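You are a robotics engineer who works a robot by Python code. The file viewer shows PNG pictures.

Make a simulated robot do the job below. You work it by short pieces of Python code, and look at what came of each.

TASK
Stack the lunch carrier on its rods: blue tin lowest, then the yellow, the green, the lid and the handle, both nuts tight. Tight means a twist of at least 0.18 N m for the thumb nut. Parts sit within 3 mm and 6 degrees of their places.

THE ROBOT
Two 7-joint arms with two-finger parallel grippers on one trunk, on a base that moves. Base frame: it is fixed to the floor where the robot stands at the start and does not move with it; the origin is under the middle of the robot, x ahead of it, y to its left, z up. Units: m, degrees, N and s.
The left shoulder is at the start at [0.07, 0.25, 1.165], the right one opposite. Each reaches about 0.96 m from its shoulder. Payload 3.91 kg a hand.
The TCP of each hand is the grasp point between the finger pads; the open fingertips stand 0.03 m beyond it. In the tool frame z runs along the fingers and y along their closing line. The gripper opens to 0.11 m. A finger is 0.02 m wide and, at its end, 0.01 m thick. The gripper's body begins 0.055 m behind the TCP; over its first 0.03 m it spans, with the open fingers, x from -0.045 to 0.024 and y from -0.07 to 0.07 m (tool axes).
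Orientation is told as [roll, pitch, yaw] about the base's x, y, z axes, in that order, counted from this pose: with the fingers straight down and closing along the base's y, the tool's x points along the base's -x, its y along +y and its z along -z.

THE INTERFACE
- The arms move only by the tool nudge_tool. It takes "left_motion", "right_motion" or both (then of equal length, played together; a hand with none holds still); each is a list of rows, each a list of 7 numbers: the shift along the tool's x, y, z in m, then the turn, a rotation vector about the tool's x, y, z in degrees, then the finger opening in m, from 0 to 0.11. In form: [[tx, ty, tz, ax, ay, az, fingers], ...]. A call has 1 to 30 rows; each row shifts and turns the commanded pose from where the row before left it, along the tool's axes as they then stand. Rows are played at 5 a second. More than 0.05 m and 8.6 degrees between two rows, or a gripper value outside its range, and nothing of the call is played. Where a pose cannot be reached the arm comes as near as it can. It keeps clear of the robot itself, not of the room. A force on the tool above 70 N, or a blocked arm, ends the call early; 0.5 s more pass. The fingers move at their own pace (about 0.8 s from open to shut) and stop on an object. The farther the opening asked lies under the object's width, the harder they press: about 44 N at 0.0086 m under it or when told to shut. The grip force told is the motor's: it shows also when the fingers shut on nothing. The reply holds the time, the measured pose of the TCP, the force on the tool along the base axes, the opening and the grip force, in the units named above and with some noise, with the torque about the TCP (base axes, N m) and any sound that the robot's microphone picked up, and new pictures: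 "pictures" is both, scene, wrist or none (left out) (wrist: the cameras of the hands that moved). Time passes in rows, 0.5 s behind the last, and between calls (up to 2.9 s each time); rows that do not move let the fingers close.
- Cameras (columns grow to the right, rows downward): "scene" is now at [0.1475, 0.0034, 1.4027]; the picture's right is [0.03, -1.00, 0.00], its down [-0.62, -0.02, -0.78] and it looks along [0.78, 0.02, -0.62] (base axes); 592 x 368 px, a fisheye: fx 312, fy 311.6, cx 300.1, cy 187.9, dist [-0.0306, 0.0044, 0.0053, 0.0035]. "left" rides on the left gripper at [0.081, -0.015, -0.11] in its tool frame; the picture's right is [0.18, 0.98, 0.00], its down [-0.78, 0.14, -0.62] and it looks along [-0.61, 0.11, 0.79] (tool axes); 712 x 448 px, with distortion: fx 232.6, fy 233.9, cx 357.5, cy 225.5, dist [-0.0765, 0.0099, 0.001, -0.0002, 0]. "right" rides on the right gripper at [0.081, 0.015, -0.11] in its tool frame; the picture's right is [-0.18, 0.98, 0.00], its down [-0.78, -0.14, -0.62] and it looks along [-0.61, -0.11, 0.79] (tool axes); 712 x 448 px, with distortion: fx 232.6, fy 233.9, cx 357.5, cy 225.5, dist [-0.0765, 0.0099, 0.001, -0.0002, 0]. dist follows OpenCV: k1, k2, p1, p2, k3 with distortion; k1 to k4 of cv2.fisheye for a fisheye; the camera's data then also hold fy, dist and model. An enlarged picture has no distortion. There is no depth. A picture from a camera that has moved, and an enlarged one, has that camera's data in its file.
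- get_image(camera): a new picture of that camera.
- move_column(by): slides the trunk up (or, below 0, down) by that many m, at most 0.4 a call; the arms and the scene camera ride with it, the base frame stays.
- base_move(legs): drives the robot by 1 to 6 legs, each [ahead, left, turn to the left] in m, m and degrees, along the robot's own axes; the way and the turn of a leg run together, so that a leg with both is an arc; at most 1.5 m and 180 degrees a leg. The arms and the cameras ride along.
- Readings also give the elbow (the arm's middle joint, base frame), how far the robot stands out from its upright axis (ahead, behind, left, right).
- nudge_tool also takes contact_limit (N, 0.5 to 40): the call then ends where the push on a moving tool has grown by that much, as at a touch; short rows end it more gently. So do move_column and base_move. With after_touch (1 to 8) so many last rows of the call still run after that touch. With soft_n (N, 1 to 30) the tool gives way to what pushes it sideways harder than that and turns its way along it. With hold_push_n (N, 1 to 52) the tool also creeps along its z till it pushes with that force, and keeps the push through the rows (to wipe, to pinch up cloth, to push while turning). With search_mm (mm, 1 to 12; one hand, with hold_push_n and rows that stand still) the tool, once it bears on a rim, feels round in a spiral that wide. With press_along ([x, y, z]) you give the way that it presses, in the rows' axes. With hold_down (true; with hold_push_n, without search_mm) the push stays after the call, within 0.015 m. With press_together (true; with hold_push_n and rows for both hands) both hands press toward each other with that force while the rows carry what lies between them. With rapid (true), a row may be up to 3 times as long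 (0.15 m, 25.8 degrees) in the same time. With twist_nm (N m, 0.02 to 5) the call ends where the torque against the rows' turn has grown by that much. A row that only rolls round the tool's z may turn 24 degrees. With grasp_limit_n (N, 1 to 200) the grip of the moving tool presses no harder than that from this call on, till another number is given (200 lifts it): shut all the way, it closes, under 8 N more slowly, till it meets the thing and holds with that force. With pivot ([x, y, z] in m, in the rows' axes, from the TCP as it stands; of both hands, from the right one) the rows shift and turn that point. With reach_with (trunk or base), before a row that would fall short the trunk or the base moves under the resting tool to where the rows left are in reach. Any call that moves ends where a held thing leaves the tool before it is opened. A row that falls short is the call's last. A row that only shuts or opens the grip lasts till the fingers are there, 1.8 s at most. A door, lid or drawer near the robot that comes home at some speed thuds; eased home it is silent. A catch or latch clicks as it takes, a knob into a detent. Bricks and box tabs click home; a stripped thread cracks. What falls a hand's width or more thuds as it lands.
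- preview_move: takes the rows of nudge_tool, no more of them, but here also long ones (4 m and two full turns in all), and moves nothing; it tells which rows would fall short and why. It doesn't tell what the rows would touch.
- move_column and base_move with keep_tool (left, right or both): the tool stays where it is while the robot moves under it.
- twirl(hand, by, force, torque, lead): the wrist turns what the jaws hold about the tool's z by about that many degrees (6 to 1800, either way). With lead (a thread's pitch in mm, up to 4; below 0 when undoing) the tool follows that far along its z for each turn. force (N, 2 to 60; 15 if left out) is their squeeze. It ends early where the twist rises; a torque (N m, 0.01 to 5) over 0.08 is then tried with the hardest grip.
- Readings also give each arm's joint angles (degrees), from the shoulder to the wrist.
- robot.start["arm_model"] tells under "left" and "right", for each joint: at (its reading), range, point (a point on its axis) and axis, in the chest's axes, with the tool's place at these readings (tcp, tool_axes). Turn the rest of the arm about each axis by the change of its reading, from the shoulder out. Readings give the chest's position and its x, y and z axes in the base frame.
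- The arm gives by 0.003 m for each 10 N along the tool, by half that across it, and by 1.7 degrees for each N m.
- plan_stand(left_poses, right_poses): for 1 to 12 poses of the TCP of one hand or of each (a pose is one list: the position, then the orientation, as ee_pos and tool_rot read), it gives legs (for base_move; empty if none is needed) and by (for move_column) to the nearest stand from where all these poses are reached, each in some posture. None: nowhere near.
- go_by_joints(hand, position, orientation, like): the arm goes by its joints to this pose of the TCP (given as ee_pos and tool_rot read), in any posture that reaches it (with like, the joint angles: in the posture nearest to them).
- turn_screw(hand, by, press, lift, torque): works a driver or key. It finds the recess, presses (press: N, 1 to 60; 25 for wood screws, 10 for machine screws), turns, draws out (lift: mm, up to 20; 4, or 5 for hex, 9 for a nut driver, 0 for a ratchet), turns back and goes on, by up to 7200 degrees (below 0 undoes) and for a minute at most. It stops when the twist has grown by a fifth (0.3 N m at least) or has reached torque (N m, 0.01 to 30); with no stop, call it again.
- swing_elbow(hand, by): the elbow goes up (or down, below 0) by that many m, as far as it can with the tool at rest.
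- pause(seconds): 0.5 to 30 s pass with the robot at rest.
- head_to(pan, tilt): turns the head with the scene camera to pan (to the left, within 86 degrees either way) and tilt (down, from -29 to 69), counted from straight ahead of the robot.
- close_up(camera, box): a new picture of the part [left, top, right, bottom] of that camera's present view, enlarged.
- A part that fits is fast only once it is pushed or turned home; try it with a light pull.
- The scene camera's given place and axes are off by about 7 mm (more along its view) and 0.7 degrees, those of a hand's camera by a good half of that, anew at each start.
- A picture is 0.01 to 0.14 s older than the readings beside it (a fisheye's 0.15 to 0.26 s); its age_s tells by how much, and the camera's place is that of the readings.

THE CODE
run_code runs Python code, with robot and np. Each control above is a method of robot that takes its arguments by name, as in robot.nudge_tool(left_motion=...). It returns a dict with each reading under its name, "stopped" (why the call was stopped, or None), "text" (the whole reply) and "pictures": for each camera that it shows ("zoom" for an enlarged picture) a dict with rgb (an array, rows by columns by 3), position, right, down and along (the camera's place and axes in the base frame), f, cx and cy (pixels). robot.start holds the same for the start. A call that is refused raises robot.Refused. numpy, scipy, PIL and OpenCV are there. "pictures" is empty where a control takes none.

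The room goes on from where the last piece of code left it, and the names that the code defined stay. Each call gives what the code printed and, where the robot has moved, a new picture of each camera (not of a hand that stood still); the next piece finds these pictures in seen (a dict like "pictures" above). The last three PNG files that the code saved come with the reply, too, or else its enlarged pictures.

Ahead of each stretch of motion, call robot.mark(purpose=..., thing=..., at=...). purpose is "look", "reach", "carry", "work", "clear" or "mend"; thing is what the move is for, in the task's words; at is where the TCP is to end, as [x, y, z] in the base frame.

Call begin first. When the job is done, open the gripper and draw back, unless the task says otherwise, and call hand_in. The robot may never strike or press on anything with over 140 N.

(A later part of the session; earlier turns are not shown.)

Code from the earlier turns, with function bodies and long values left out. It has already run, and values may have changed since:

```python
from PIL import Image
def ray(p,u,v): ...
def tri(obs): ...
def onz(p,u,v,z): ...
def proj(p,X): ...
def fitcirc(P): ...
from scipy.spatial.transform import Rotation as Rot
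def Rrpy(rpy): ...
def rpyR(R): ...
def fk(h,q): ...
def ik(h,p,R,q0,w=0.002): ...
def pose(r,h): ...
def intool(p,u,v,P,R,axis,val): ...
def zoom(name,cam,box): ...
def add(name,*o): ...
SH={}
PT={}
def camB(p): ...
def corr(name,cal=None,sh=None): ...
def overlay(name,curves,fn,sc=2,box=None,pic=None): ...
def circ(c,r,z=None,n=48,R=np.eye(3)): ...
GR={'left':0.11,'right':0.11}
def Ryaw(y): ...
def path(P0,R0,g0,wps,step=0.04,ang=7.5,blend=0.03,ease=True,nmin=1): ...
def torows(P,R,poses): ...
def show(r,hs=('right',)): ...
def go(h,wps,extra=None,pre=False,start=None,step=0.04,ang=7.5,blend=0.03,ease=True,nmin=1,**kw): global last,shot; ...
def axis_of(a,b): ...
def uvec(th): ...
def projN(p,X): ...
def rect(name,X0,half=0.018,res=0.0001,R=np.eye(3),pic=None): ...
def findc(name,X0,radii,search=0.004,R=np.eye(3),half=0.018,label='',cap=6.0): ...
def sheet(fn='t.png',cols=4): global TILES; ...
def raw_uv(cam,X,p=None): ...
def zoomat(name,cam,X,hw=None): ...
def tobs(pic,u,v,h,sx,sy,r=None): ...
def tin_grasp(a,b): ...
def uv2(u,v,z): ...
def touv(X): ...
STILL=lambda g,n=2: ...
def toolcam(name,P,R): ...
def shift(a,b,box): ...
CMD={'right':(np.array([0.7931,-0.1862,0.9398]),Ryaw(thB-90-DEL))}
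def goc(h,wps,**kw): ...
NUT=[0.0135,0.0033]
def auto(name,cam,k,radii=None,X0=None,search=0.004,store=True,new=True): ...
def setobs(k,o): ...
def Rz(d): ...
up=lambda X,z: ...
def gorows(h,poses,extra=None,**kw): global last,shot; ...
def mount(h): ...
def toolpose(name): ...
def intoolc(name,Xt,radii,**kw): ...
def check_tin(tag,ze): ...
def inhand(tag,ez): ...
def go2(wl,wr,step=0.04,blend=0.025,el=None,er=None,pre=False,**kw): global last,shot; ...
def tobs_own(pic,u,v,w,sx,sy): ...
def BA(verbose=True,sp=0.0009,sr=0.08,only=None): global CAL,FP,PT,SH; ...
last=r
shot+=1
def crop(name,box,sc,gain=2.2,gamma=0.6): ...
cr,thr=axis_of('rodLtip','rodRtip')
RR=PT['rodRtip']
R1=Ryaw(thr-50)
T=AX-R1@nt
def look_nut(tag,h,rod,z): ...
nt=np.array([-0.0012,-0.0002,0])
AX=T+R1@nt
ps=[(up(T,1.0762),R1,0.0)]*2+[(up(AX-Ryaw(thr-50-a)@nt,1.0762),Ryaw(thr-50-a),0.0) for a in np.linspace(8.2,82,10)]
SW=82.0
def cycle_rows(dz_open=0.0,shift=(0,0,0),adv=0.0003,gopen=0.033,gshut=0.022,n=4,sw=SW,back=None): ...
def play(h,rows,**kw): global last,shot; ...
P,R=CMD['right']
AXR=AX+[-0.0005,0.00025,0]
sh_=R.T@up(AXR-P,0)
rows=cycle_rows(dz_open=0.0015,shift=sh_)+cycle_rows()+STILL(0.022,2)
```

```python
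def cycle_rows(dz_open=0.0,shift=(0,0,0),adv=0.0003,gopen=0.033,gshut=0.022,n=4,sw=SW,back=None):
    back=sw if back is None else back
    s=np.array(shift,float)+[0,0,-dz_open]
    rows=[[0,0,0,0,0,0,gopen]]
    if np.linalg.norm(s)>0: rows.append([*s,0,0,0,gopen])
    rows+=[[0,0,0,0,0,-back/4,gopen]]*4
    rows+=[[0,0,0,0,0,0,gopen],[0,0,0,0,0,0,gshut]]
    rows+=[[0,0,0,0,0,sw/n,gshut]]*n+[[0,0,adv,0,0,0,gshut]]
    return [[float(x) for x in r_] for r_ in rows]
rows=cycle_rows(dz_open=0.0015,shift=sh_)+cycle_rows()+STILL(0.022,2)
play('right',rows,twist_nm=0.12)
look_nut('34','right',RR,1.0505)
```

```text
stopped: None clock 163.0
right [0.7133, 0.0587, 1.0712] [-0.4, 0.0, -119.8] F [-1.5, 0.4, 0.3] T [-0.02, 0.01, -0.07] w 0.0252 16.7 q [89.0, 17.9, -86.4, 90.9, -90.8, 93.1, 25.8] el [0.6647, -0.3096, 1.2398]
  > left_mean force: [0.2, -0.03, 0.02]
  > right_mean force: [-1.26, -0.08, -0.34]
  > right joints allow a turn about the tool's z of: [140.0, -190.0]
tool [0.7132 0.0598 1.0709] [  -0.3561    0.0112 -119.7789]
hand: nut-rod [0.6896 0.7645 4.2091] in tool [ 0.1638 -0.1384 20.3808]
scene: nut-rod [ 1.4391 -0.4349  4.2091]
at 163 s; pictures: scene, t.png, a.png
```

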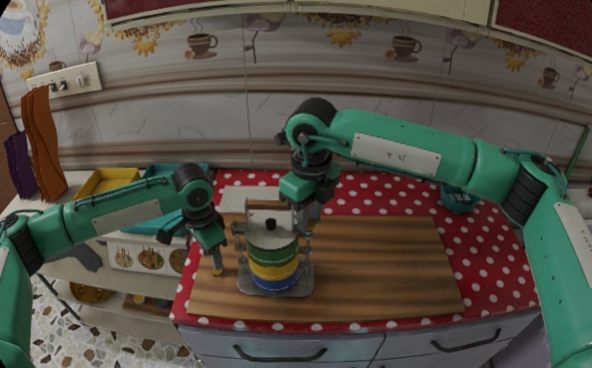

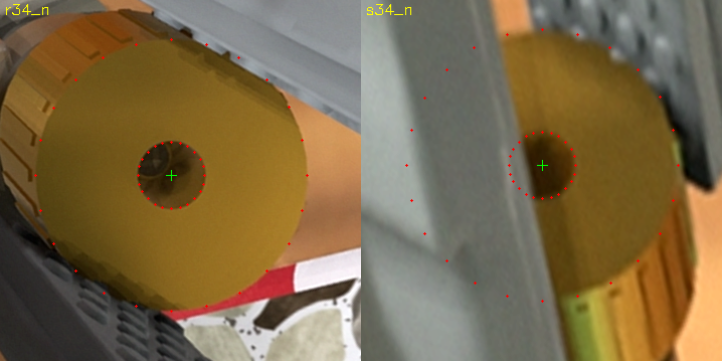

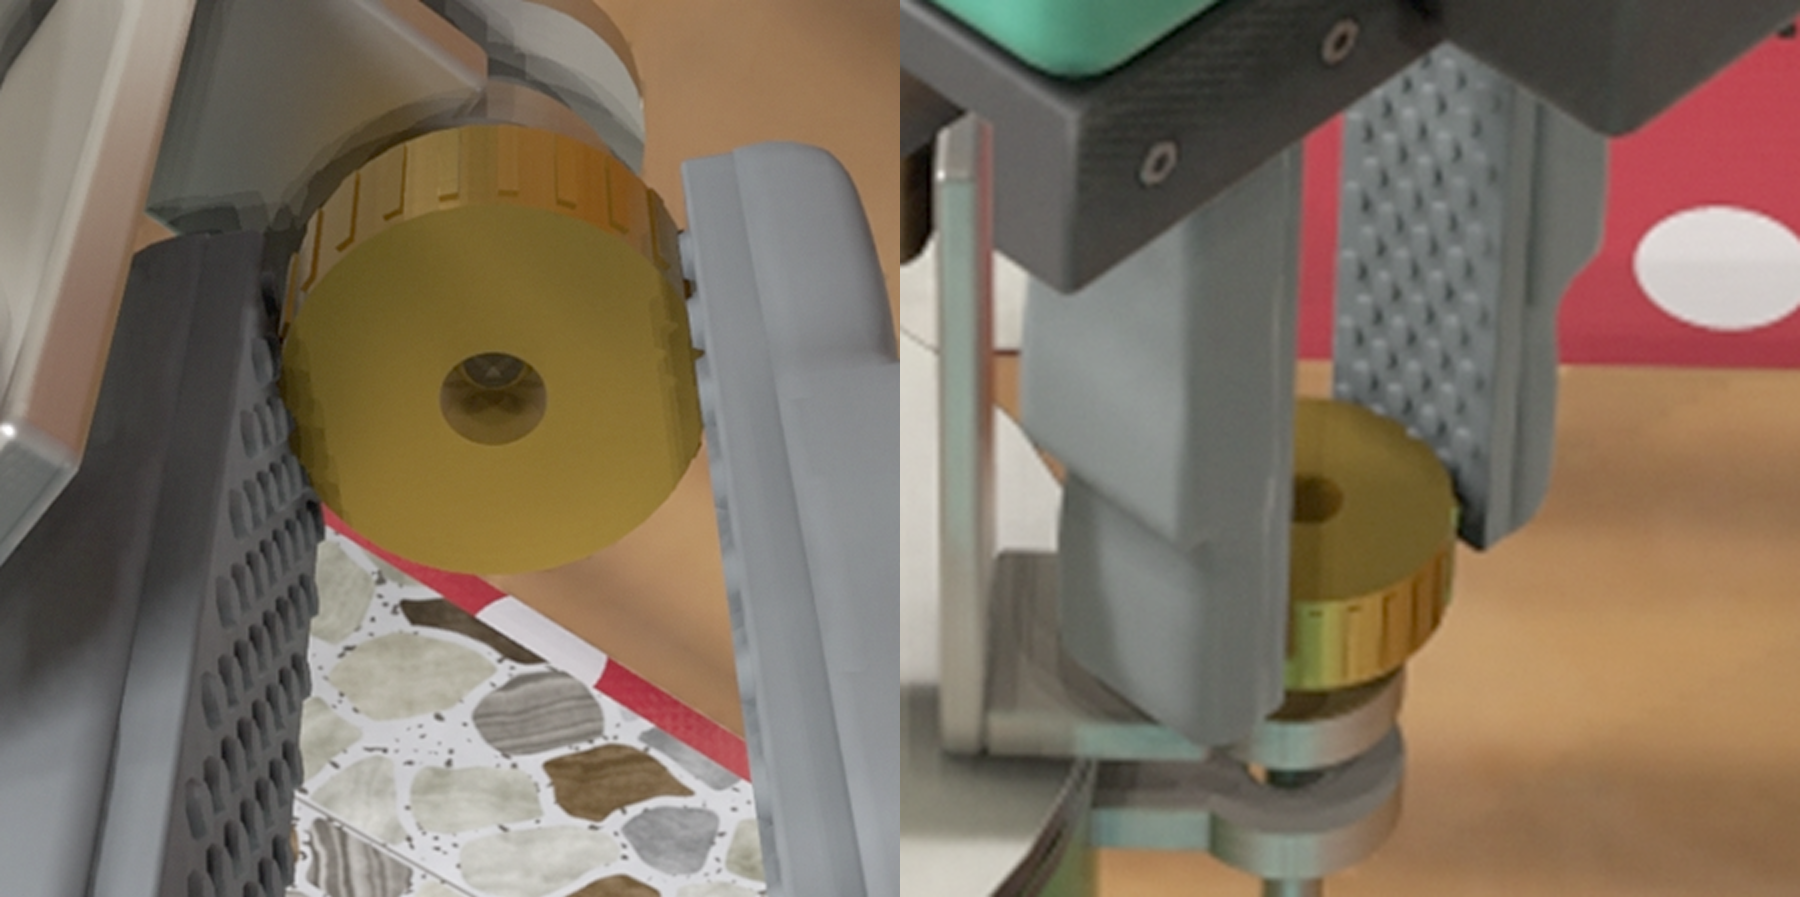

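```python
import io,contextlib
def strokes(h,n,adv=0.00023,twist=0.12,**kw):
    k=0
    while k<n:
        m=min(2,n-k); rows=sum([cycle_rows(adv=adv,**kw) for _ in range(m)],[])
        with contextlib.redirect_stdout(io.StringIO()): r=play(h,rows,twist_nm=twist)
        k+=m; print(k,r['clock'],r[h+'_ee_pos'],r[h+'_tool_rot'],'F',r[h+'_wrist_force'],'T',r[h+'_wrist_torque'],r[h+'_gripper_width'],r[h+'_finger_force'],r['stopped'],[l for l in r['text'].split('\n') if 'sound' in l or 'hear' in l])
        if r['stopped']: show(r,(h,)); break
    return r
strokes('right',12)
look_nut('35','right',RR,1.049)
```

```text
2 169.6 [0.7125, 0.0585, 1.0709] [-0.1, 0.3, -119.8] F [-0.2, 0.2, -0.1] T [0.0, -0.06, 0.01] 0.026 18.0 None []
4 176.2 [0.713, 0.0595, 1.0691] [0.0, 0.1, -120.0] F [-1.2, 0.5, -1.0] T [0.0, -0.03, 0.03] 0.0257 16.9 None []
6 182.5 [0.7129, 0.0591, 1.0693] [-0.1, 0.1, -120.1] F [-0.9, 1.3, -0.3] T [0.0, -0.02, 0.06] 0.026 17.8 None []
8 188.7 [0.7126, 0.059, 1.0693] [-0.3, 0.0, -119.9] F [-2.9, -1.2, 0.7] T [-0.03, 0.03, 0.03] 0.0258 18.1 None []
10 194.8 [0.713, 0.0587, 1.0695] [-0.1, 0.2, -119.9] F [-1.7, 0.0, 0.4] T [0.02, -0.06, 0.02] 0.0257 17.2 None []
12 201.2 [0.7139, 0.0594, 1.0682] [-0.2, 0.1, -120.0] F [-2.3, -0.3, -0.3] T [0.01, 0.02, 0.04] 0.0256 18.9 None []
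tool [0.7134 0.0585 1.0684] [  -0.2147    0.1442 -119.9843]
hand: nut-rod [ 0.9519 -0.3224  2.7091] in tool [ 0.5265 -0.1276 19.3554]
scene: nut-rod [ 0.0149 -0.8245  2.7091]
at 201 s; pictures: scene, right, t.png, a.png
```

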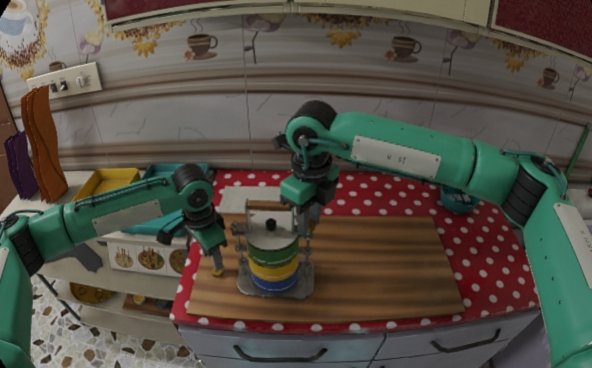

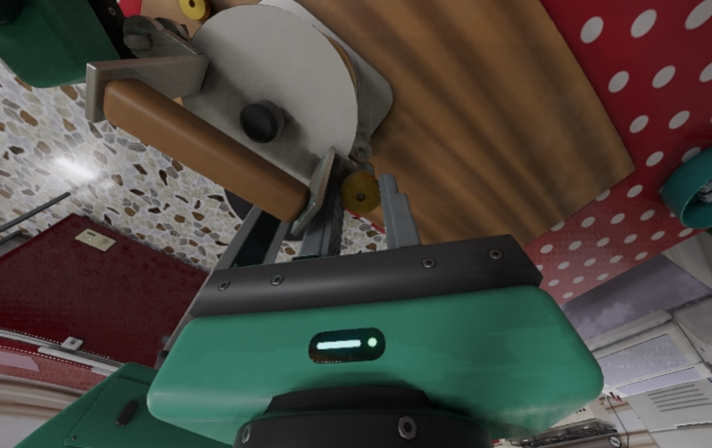

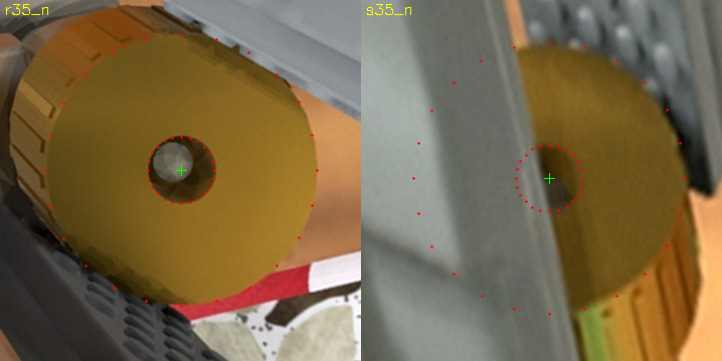

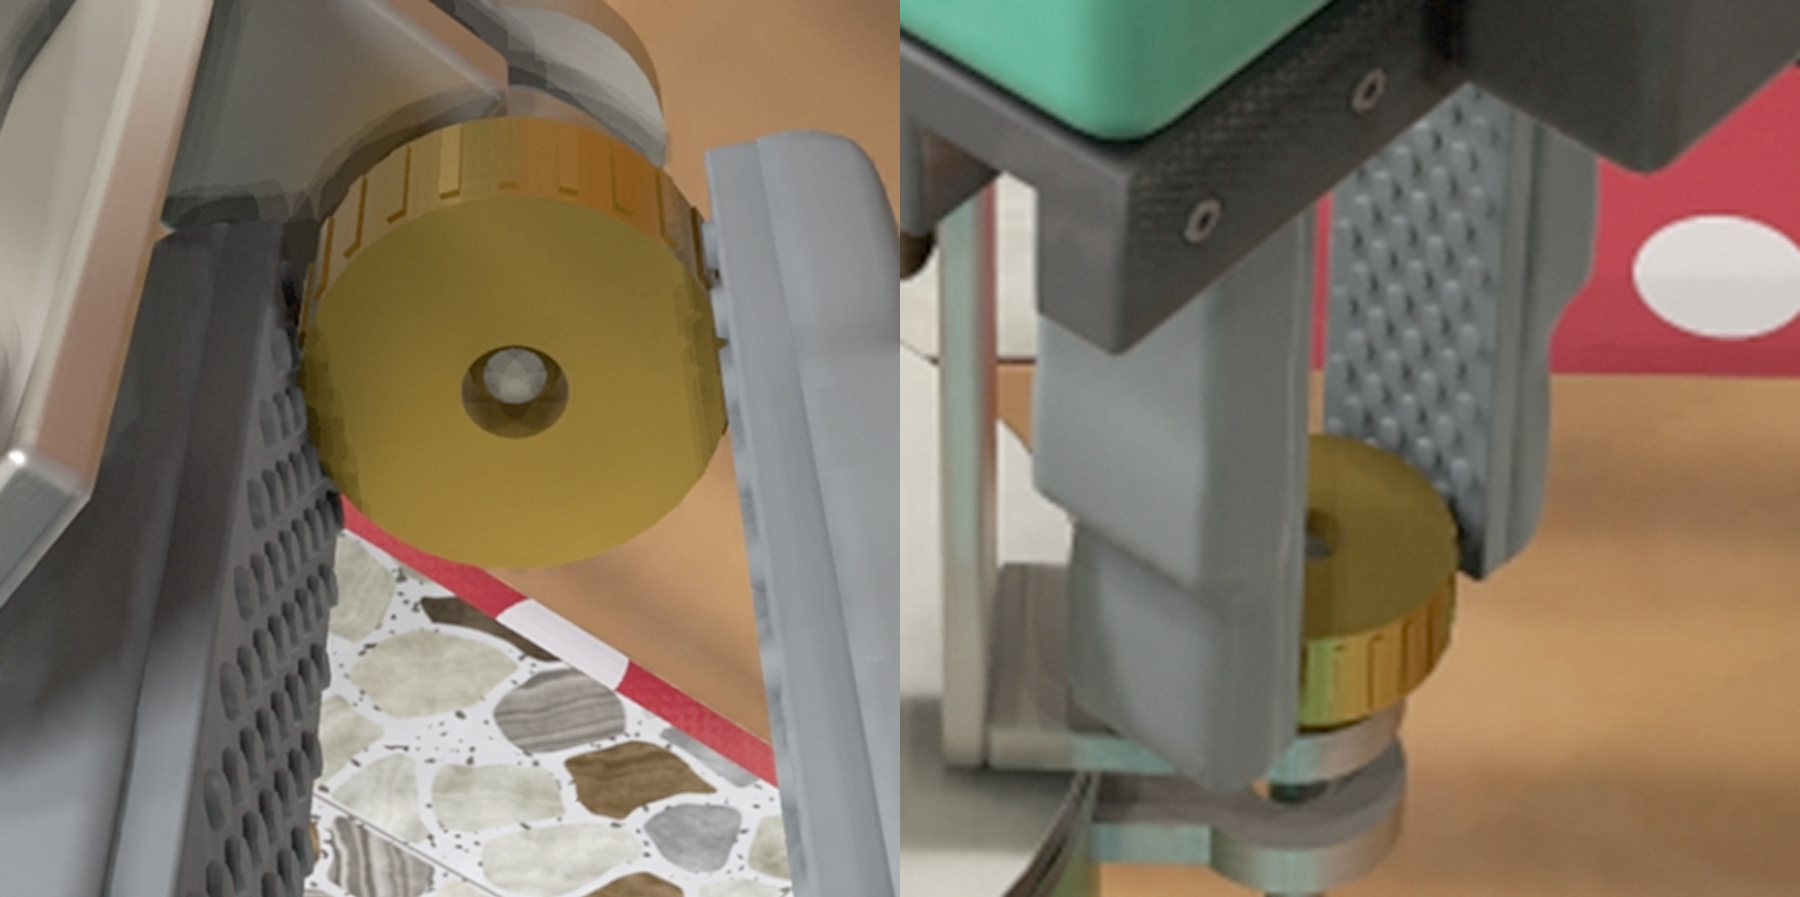

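```python
P,R=CMD['right']
with contextlib.redirect_stdout(io.StringIO()): r=play('right',cycle_rows(shift=R.T@[-0.0003,0,0],adv=0)+cycle_rows(adv=0),twist_nm=0.12)
show(r)
if not r['stopped']: r=strokes('right',8,adv=0.0001)
look_nut('36','right',RR,1.046)
zoom('s36_a','scene',[225,185,322,282]);
```

```text
stopped: None clock 207.8
right [0.7126, 0.0588, 1.0679] [-0.1, 0.0, -120.1] F [-0.1, -2.8, 0.1] T [-0.01, 0.0, 0.06] w 0.0257 17.3 q [88.9, 17.8, -86.5, 90.9, -91.1, 93.1, 26.3] el [0.6633, -0.3112, 1.2372]
  > right joints allow a turn about the tool's z of: [140.0, -190.0]
2 214.0 [0.7128, 0.0589, 1.0677] [0.0, 0.0, -119.9] F [-1.1, 0.3, 0.0] T [0.04, -0.02, 0.03] 0.0257 19.6 None []
4 220.5 [0.7128, 0.0589, 1.0674] [0.0, 0.0, -119.9] F [-0.2, 0.3, -0.1] T [0.06, -0.05, 0.02] 0.0256 16.4 None []
6 226.7 [0.7126, 0.0592, 1.0671] [-0.1, 0.0, -119.8] F [-1.5, -2.2, -0.1] T [0.03, -0.08, 0.07] 0.0259 19.3 None []
8 233.6 [0.7123, 0.0572, 1.0675] [-0.2, 0.4, -113.5] F [-2.1, -2.7, 0.2] T [0.04, -0.1, 0.0] 0.0255 17.2 stopped in row 24 (right hand): the torque grew by the amount asked; the commanded pose is now the measured one []
stopped: stopped in row 24 (right hand): the torque grew by the amount asked; the commanded pose is now the measured one clock 233.6
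right [0.7123, 0.0572, 1.0675] [-0.2, 0.4, -113.5] F [-2.1, -2.7, 0.2] T [0.04, -0.1, 0.0] w 0.0255 17.2 q [89.8, 18.2, -87.5, 91.5, -90.4, 92.0, 19.8] el [0.6665, -0.3147, 1.2438]
  > right joints allow a turn about the tool's z of: [150.0, -190.0]
  > stopped in row 24 (right hand): the torque grew by the amount asked; the commanded pose is now the measured one
tool [0.7114 0.0564 1.0676] [  -0.0167    0.5278 -113.5708]
hand: nut-rod [-0.5398 -1.0043 -0.2909] in tool [ 1.655   0.0531 21.579 ]
scene: nut-rod [ 1.1317 -0.8771 -0.2909]
s36_a 5.77 times (592, 592, 3) 1800.4 459.5 16.7 [ 0.2828 -0.0325  1.4824]
at 234 s; pictures: scene, right, t.png, a.png
```

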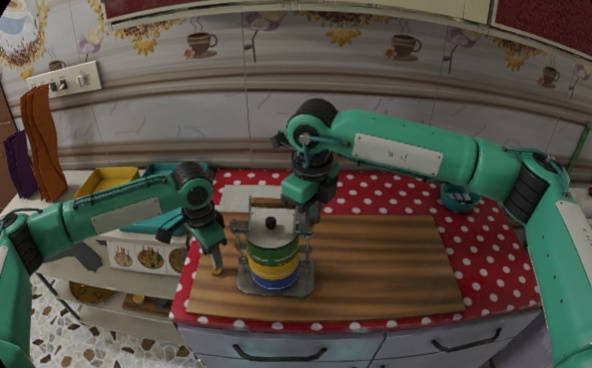

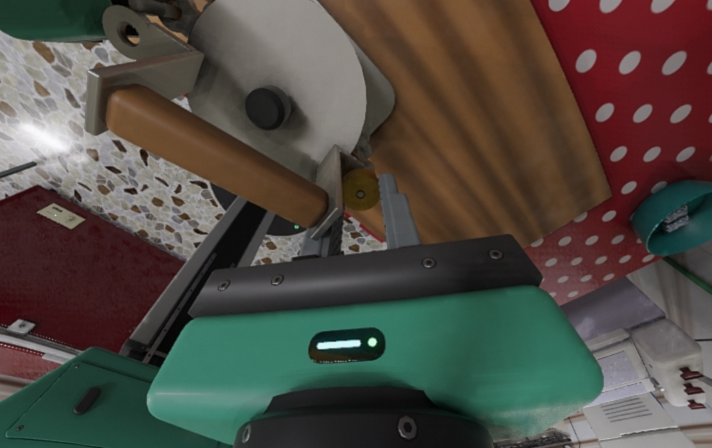

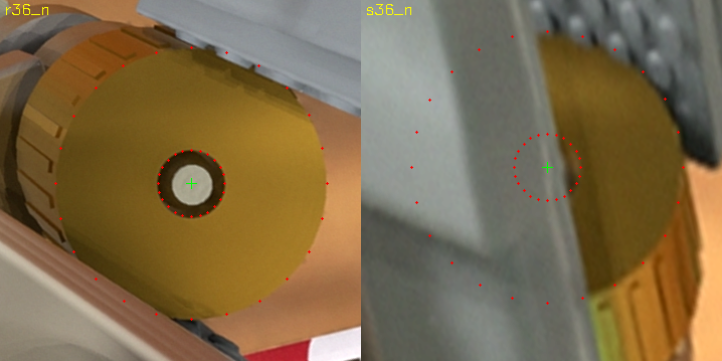

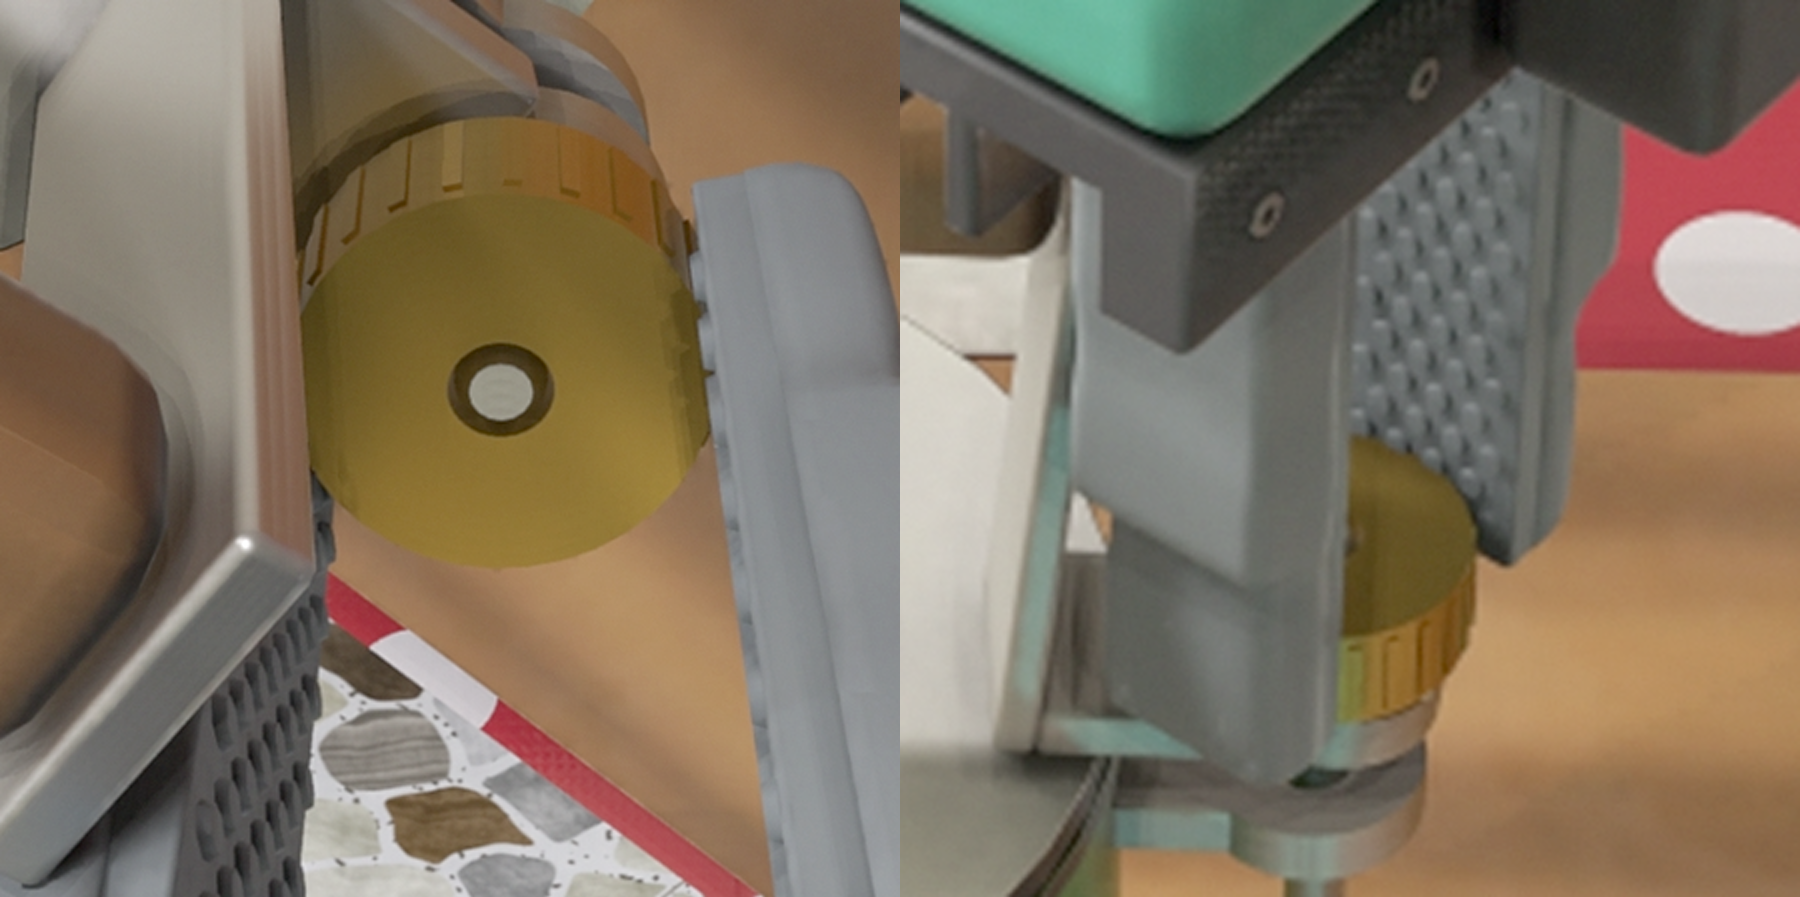

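```python
overlay('s36_a',[],'a.png',2); zoom('r36_L','right',[70,0,230,140]); zoom('s36_L','scene',[222,195,272,250])
Image.fromarray(crop('r36_L',[0,0,712,449],2,1.3,0.7)).save('b.png'); Image.fromarray(crop('s36_L',[0,0,592,592],2,1.3,0.7)).save('c.png')
```

```text
r36_L 2.56 times (449, 712, 3) 594.3 954.9 674.1 [0.7572 0.1237 1.1783]
s36_L 7.08 times (592, 592, 3) 2208.4 682.6 42.2 [ 0.2828 -0.0325  1.4824]
at 234 s; pictures: a.png, b.png, c.png
```

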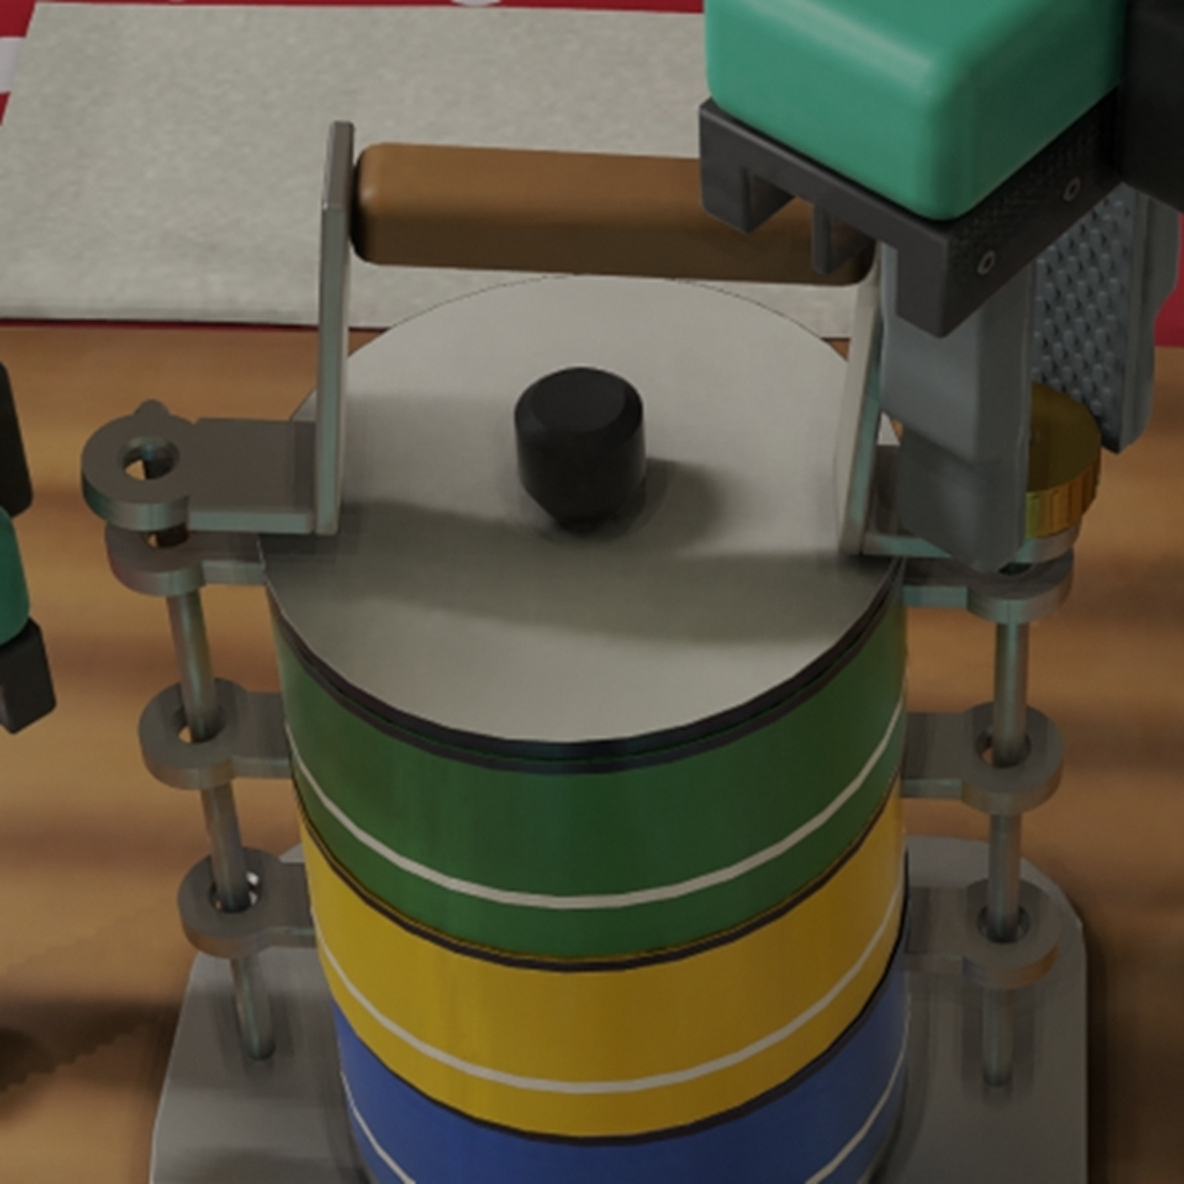

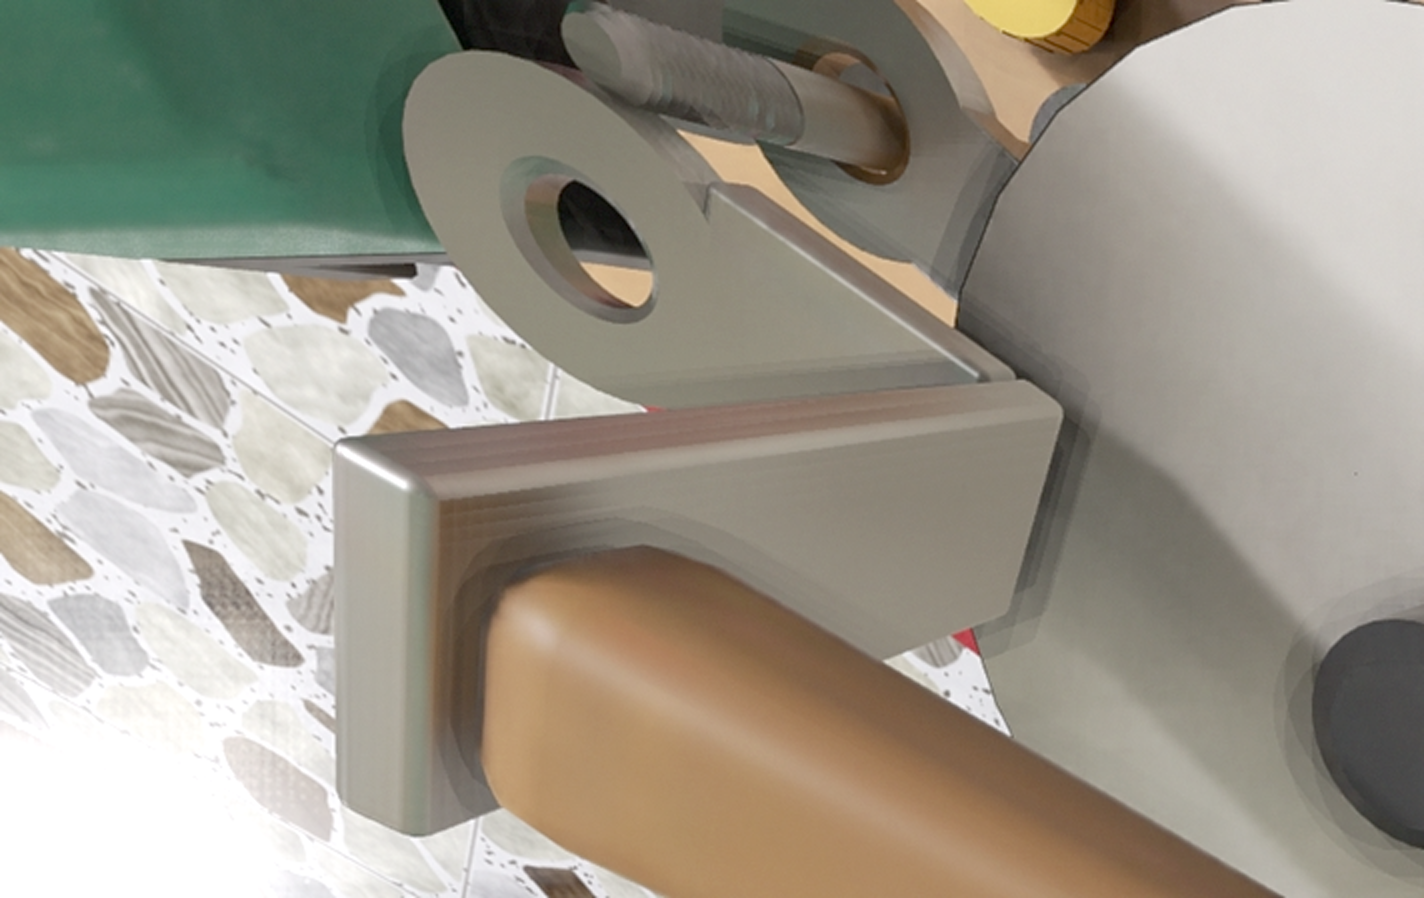

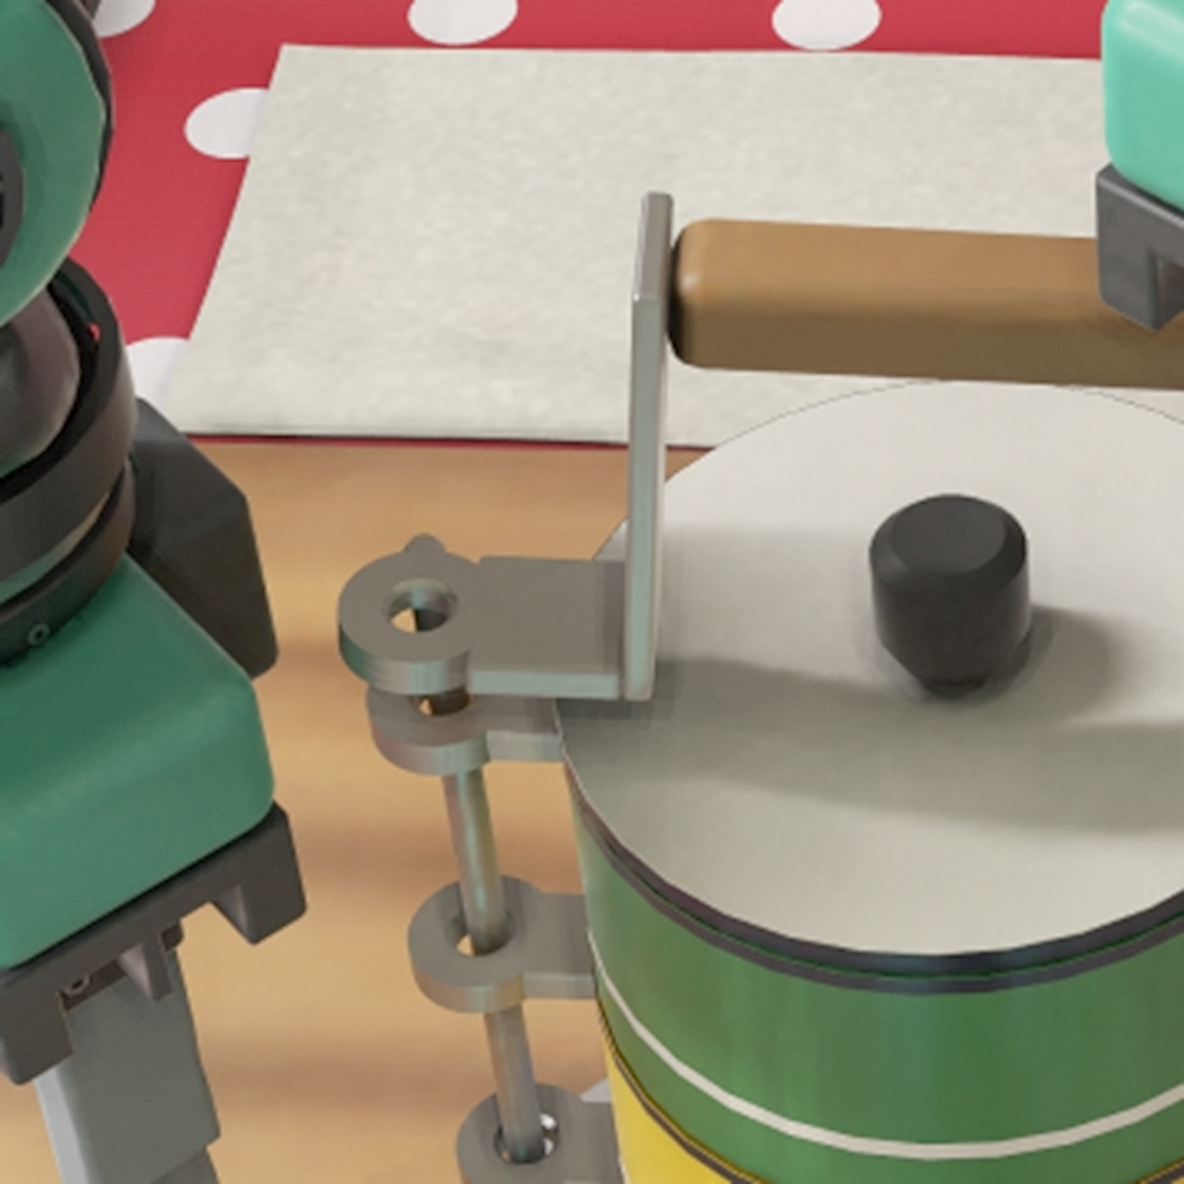

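```python
SH[('scene',shot)]=SH[('scene',21)].copy()
for nm,o in (('left hole',[('s36_L',423/2,604/2),('r36_L',578/2,240/2)]),('rod L tip',[('s36_L',424/2,546/2),('r36_L',591/2,48/2)])):
    X,e=tri([(corr(n),u,v) for n,u,v in o]); print(nm,X,e,1000*touv(X-PT['rodLtip']))
print('rodL tip by scene',1000*touv(onz(corr('s36_L'),424/2,546/2,1.0462)-PT['rodLtip']))
print('rod feet',[1000*touv(onz(corr('s36_a'),u/2,v/2,0.8667)-PT[k]) for u,v,k in ((261,1050,'rodLfoot'),(997,1078,'rodRfoot'))])
print('rod feet before',[1000*touv(onz(corr('s27_a'),u/2,v/2,0.8667)-PT[k]) for u,v,k in ((255,1143,'rodLfoot'),)])
print(CMD['right'][0],rpyR(CMD['right'][1]),AXR)
print(robot.pause(seconds=0.5)['text'])
```

```text
left hole [0.6686 0.1969 1.0487] [np.float64(0.1), np.float64(0.1)] [-13.3314  -3.9264   2.4423]
rod L tip [0.6807 0.2024 1.0468] [np.float64(0.1), np.float64(0.1)] [-0.2389 -1.2959  0.5299]
rodL tip by scene [ 0.2822 -1.1941 -0.0406]
rod feet [array([ 1.3648, -0.8783, -0.6079]), array([ 0.6422, -0.5933,  0.0522])]
rod feet before [array([ 0.2474,  0.1708, -0.6079])]
[0.7124 0.0569 1.064 ] [   0.        0.     -119.5754] [0.7127 0.0569 1.084 ]
clock: 234.1
left_ee_pos: [0.6616, 0.2723, 0.9458]
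left_tool_rot: [-0.2, -0.1, -32.6]
left_wrist_force: [-0.3, -1.0, -0.1]
left_mean force: [0.03, -0.11, -0.24]
left_wrist_torque: [-0.01, 0.02, 0.01]
left_gripper_width: 0.0442
left_finger_force: 0.1
left_joint angles: [74.1, 43.6, -84.4, 100.5, 77.6, -86.4, 11.0]
left_elbow: [0.3739, 0.5117, 1.1602]
right_ee_pos: [0.7123, 0.0572, 1.0675]
right_tool_rot: [-0.2, 0.4, -113.5]
right_wrist_force: [-1.2, -2.7, -0.5]
right_mean force: [-0.98, -3.06, -0.04]
right_wrist_torque: [0.09, -0.03, 0.01]
right_gripper_width: 0.0255
right_finger_force: 17.8
right_joint angles: [89.8, 18.2, -87.5, 91.5, -90.4, 92.0, 19.8]
right_elbow: [0.6665, -0.3147, 1.2438]
trunk travel left (down, up): [-0.681, 0.259]
robot x, y, heading: [0.1386, -0.0681, 13.1]
stands out: [0.673, 0.29, 0.587, 0.422]
chest position: [0.1436, -0.0674, 1.2454]
chest axes: [[0.9742, 0.2257, -0.0041], [-0.2257, 0.9742, -0.0004], [0.0039, 0.0013, 1.0]]
head pan, tilt: [1.6, 38.4]
at 234 s; pictures: scene
```

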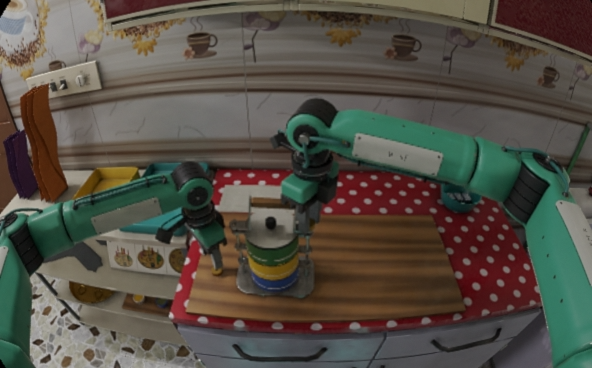

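```python
CMD['right']=pose(last,'right')
robot.mark(purpose='mend',thing='thumb nut',at=CMD['right'][0].tolist())
play('right',[[0,0,0,0,0,-8.0,0.022]]*3+STILL(0.022,2))
def look_handle(tag):
    zoom('s'+tag+'_a','scene',[225,185,322,282]); SH[('scene',shot)]=SH[('scene',21)].copy(); overlay('s'+tag+'_a',[],'a.png',2)
look_handle('37')
```

```text
stopped: None clock 235.2
right [0.7151, 0.0586, 1.0671] [-0.1, 0.2, -89.2] F [-0.2, -2.1, -0.5] T [0.02, 0.04, -0.01] w 0.0255 17.0 q [89.8, 18.1, -87.5, 91.2, -90.3, 92.2, -4.7] el [0.6653, -0.3125, 1.2436]
  > left_mean force: [-0.58, -0.29, 0.63]
  > right_mean force: [0.26, -2.63, -0.11]
  > right joints allow a turn about the tool's z of: [170.0, -160.0]
s37_a 5.77 times (592, 592, 3) 1800.4 459.5 16.7 [ 0.2831 -0.0324  1.4824]
at 235 s; pictures: scene, right, a.png
```

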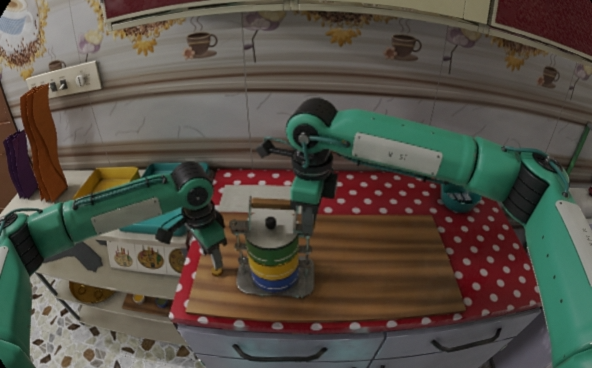

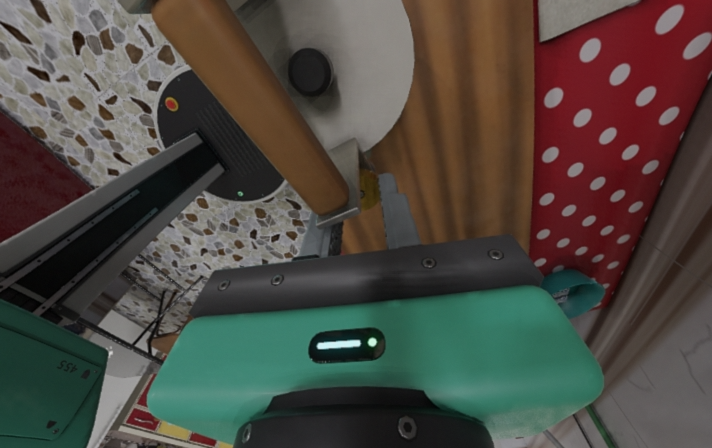

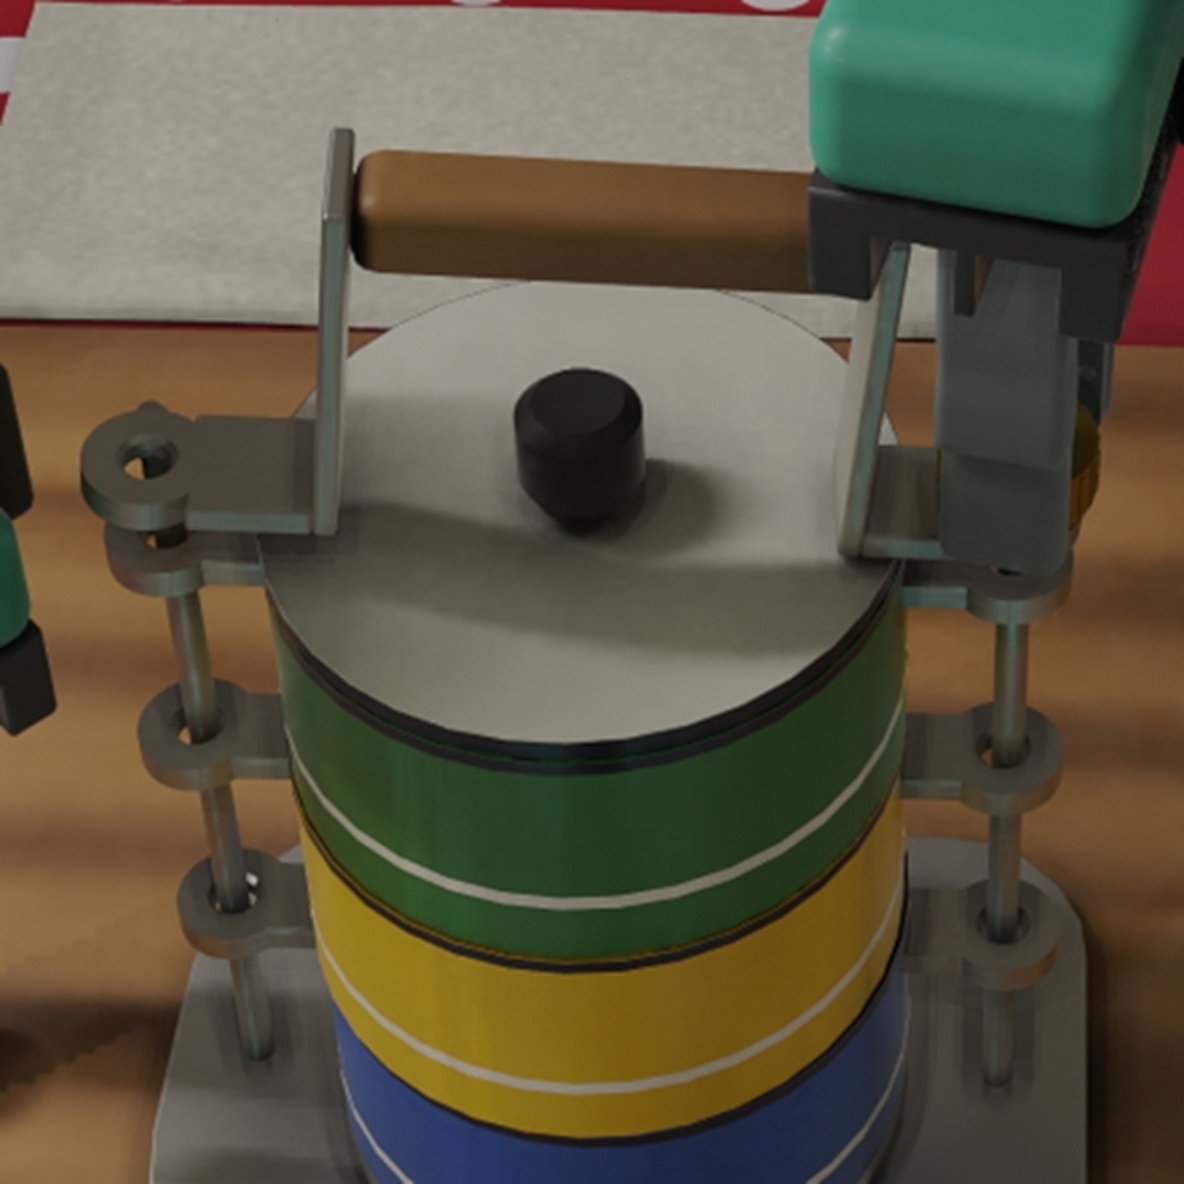

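```python
def undo_rows(back,sw,shift=None,gopen=0.032,gshut=0.022):
    rows=[[0,0,0,0,0,0,gopen]]+([[*shift,0,0,0,gopen]] if shift is not None else [])+[[0,0,0,0,0,back/4,gopen]]*4+[[0,0,0,0,0,0,gopen],[0,0,0,0,0,0,gshut]]+[[0,0,0,0,0,-sw/4,gshut]]*4+[[0,0,0,0,0,0,gshut]]
    return [[float(x) for x in r_] for r_ in rows]
Rn=Ryaw(-47)
play('right',[[0,0,0,0,0,-14.0,0.022]]*3+STILL(0.022,1)+undo_rows(54,54,shift=Rn.T@[0,-0.0004,0])+STILL(0.022,1),twist_nm=0.15)
look_handle('38'); zoomat('r38_n','right',up(RR,1.05),42); Image.fromarray(crop('r38_n',[0,0,712,449],2,1.3,0.7)).save('b.png')
```

```text
stopped: None clock 239.4
right [0.7136, 0.0582, 1.068] [0.2, 0.1, -47.3] F [1.8, 1.7, 1.2] T [0.01, -0.05, -0.06] w 0.0255 17.3 q [89.4, 18.2, -86.9, 91.4, -90.8, 92.5, -46.6] el [0.6665, -0.3128, 1.2391]
  > left_mean force: [-0.3, 0.11, 0.36]
  > right_mean force: [2.27, 1.43, 0.2]
  > right joints allow a turn about the tool's z of: [220.0, -120.0]
s38_a 5.77 times (592, 592, 3) 1800.4 459.5 16.7 [ 0.2837 -0.0315  1.4823]
at 239 s; pictures: scene, right, a.png, b.png
```

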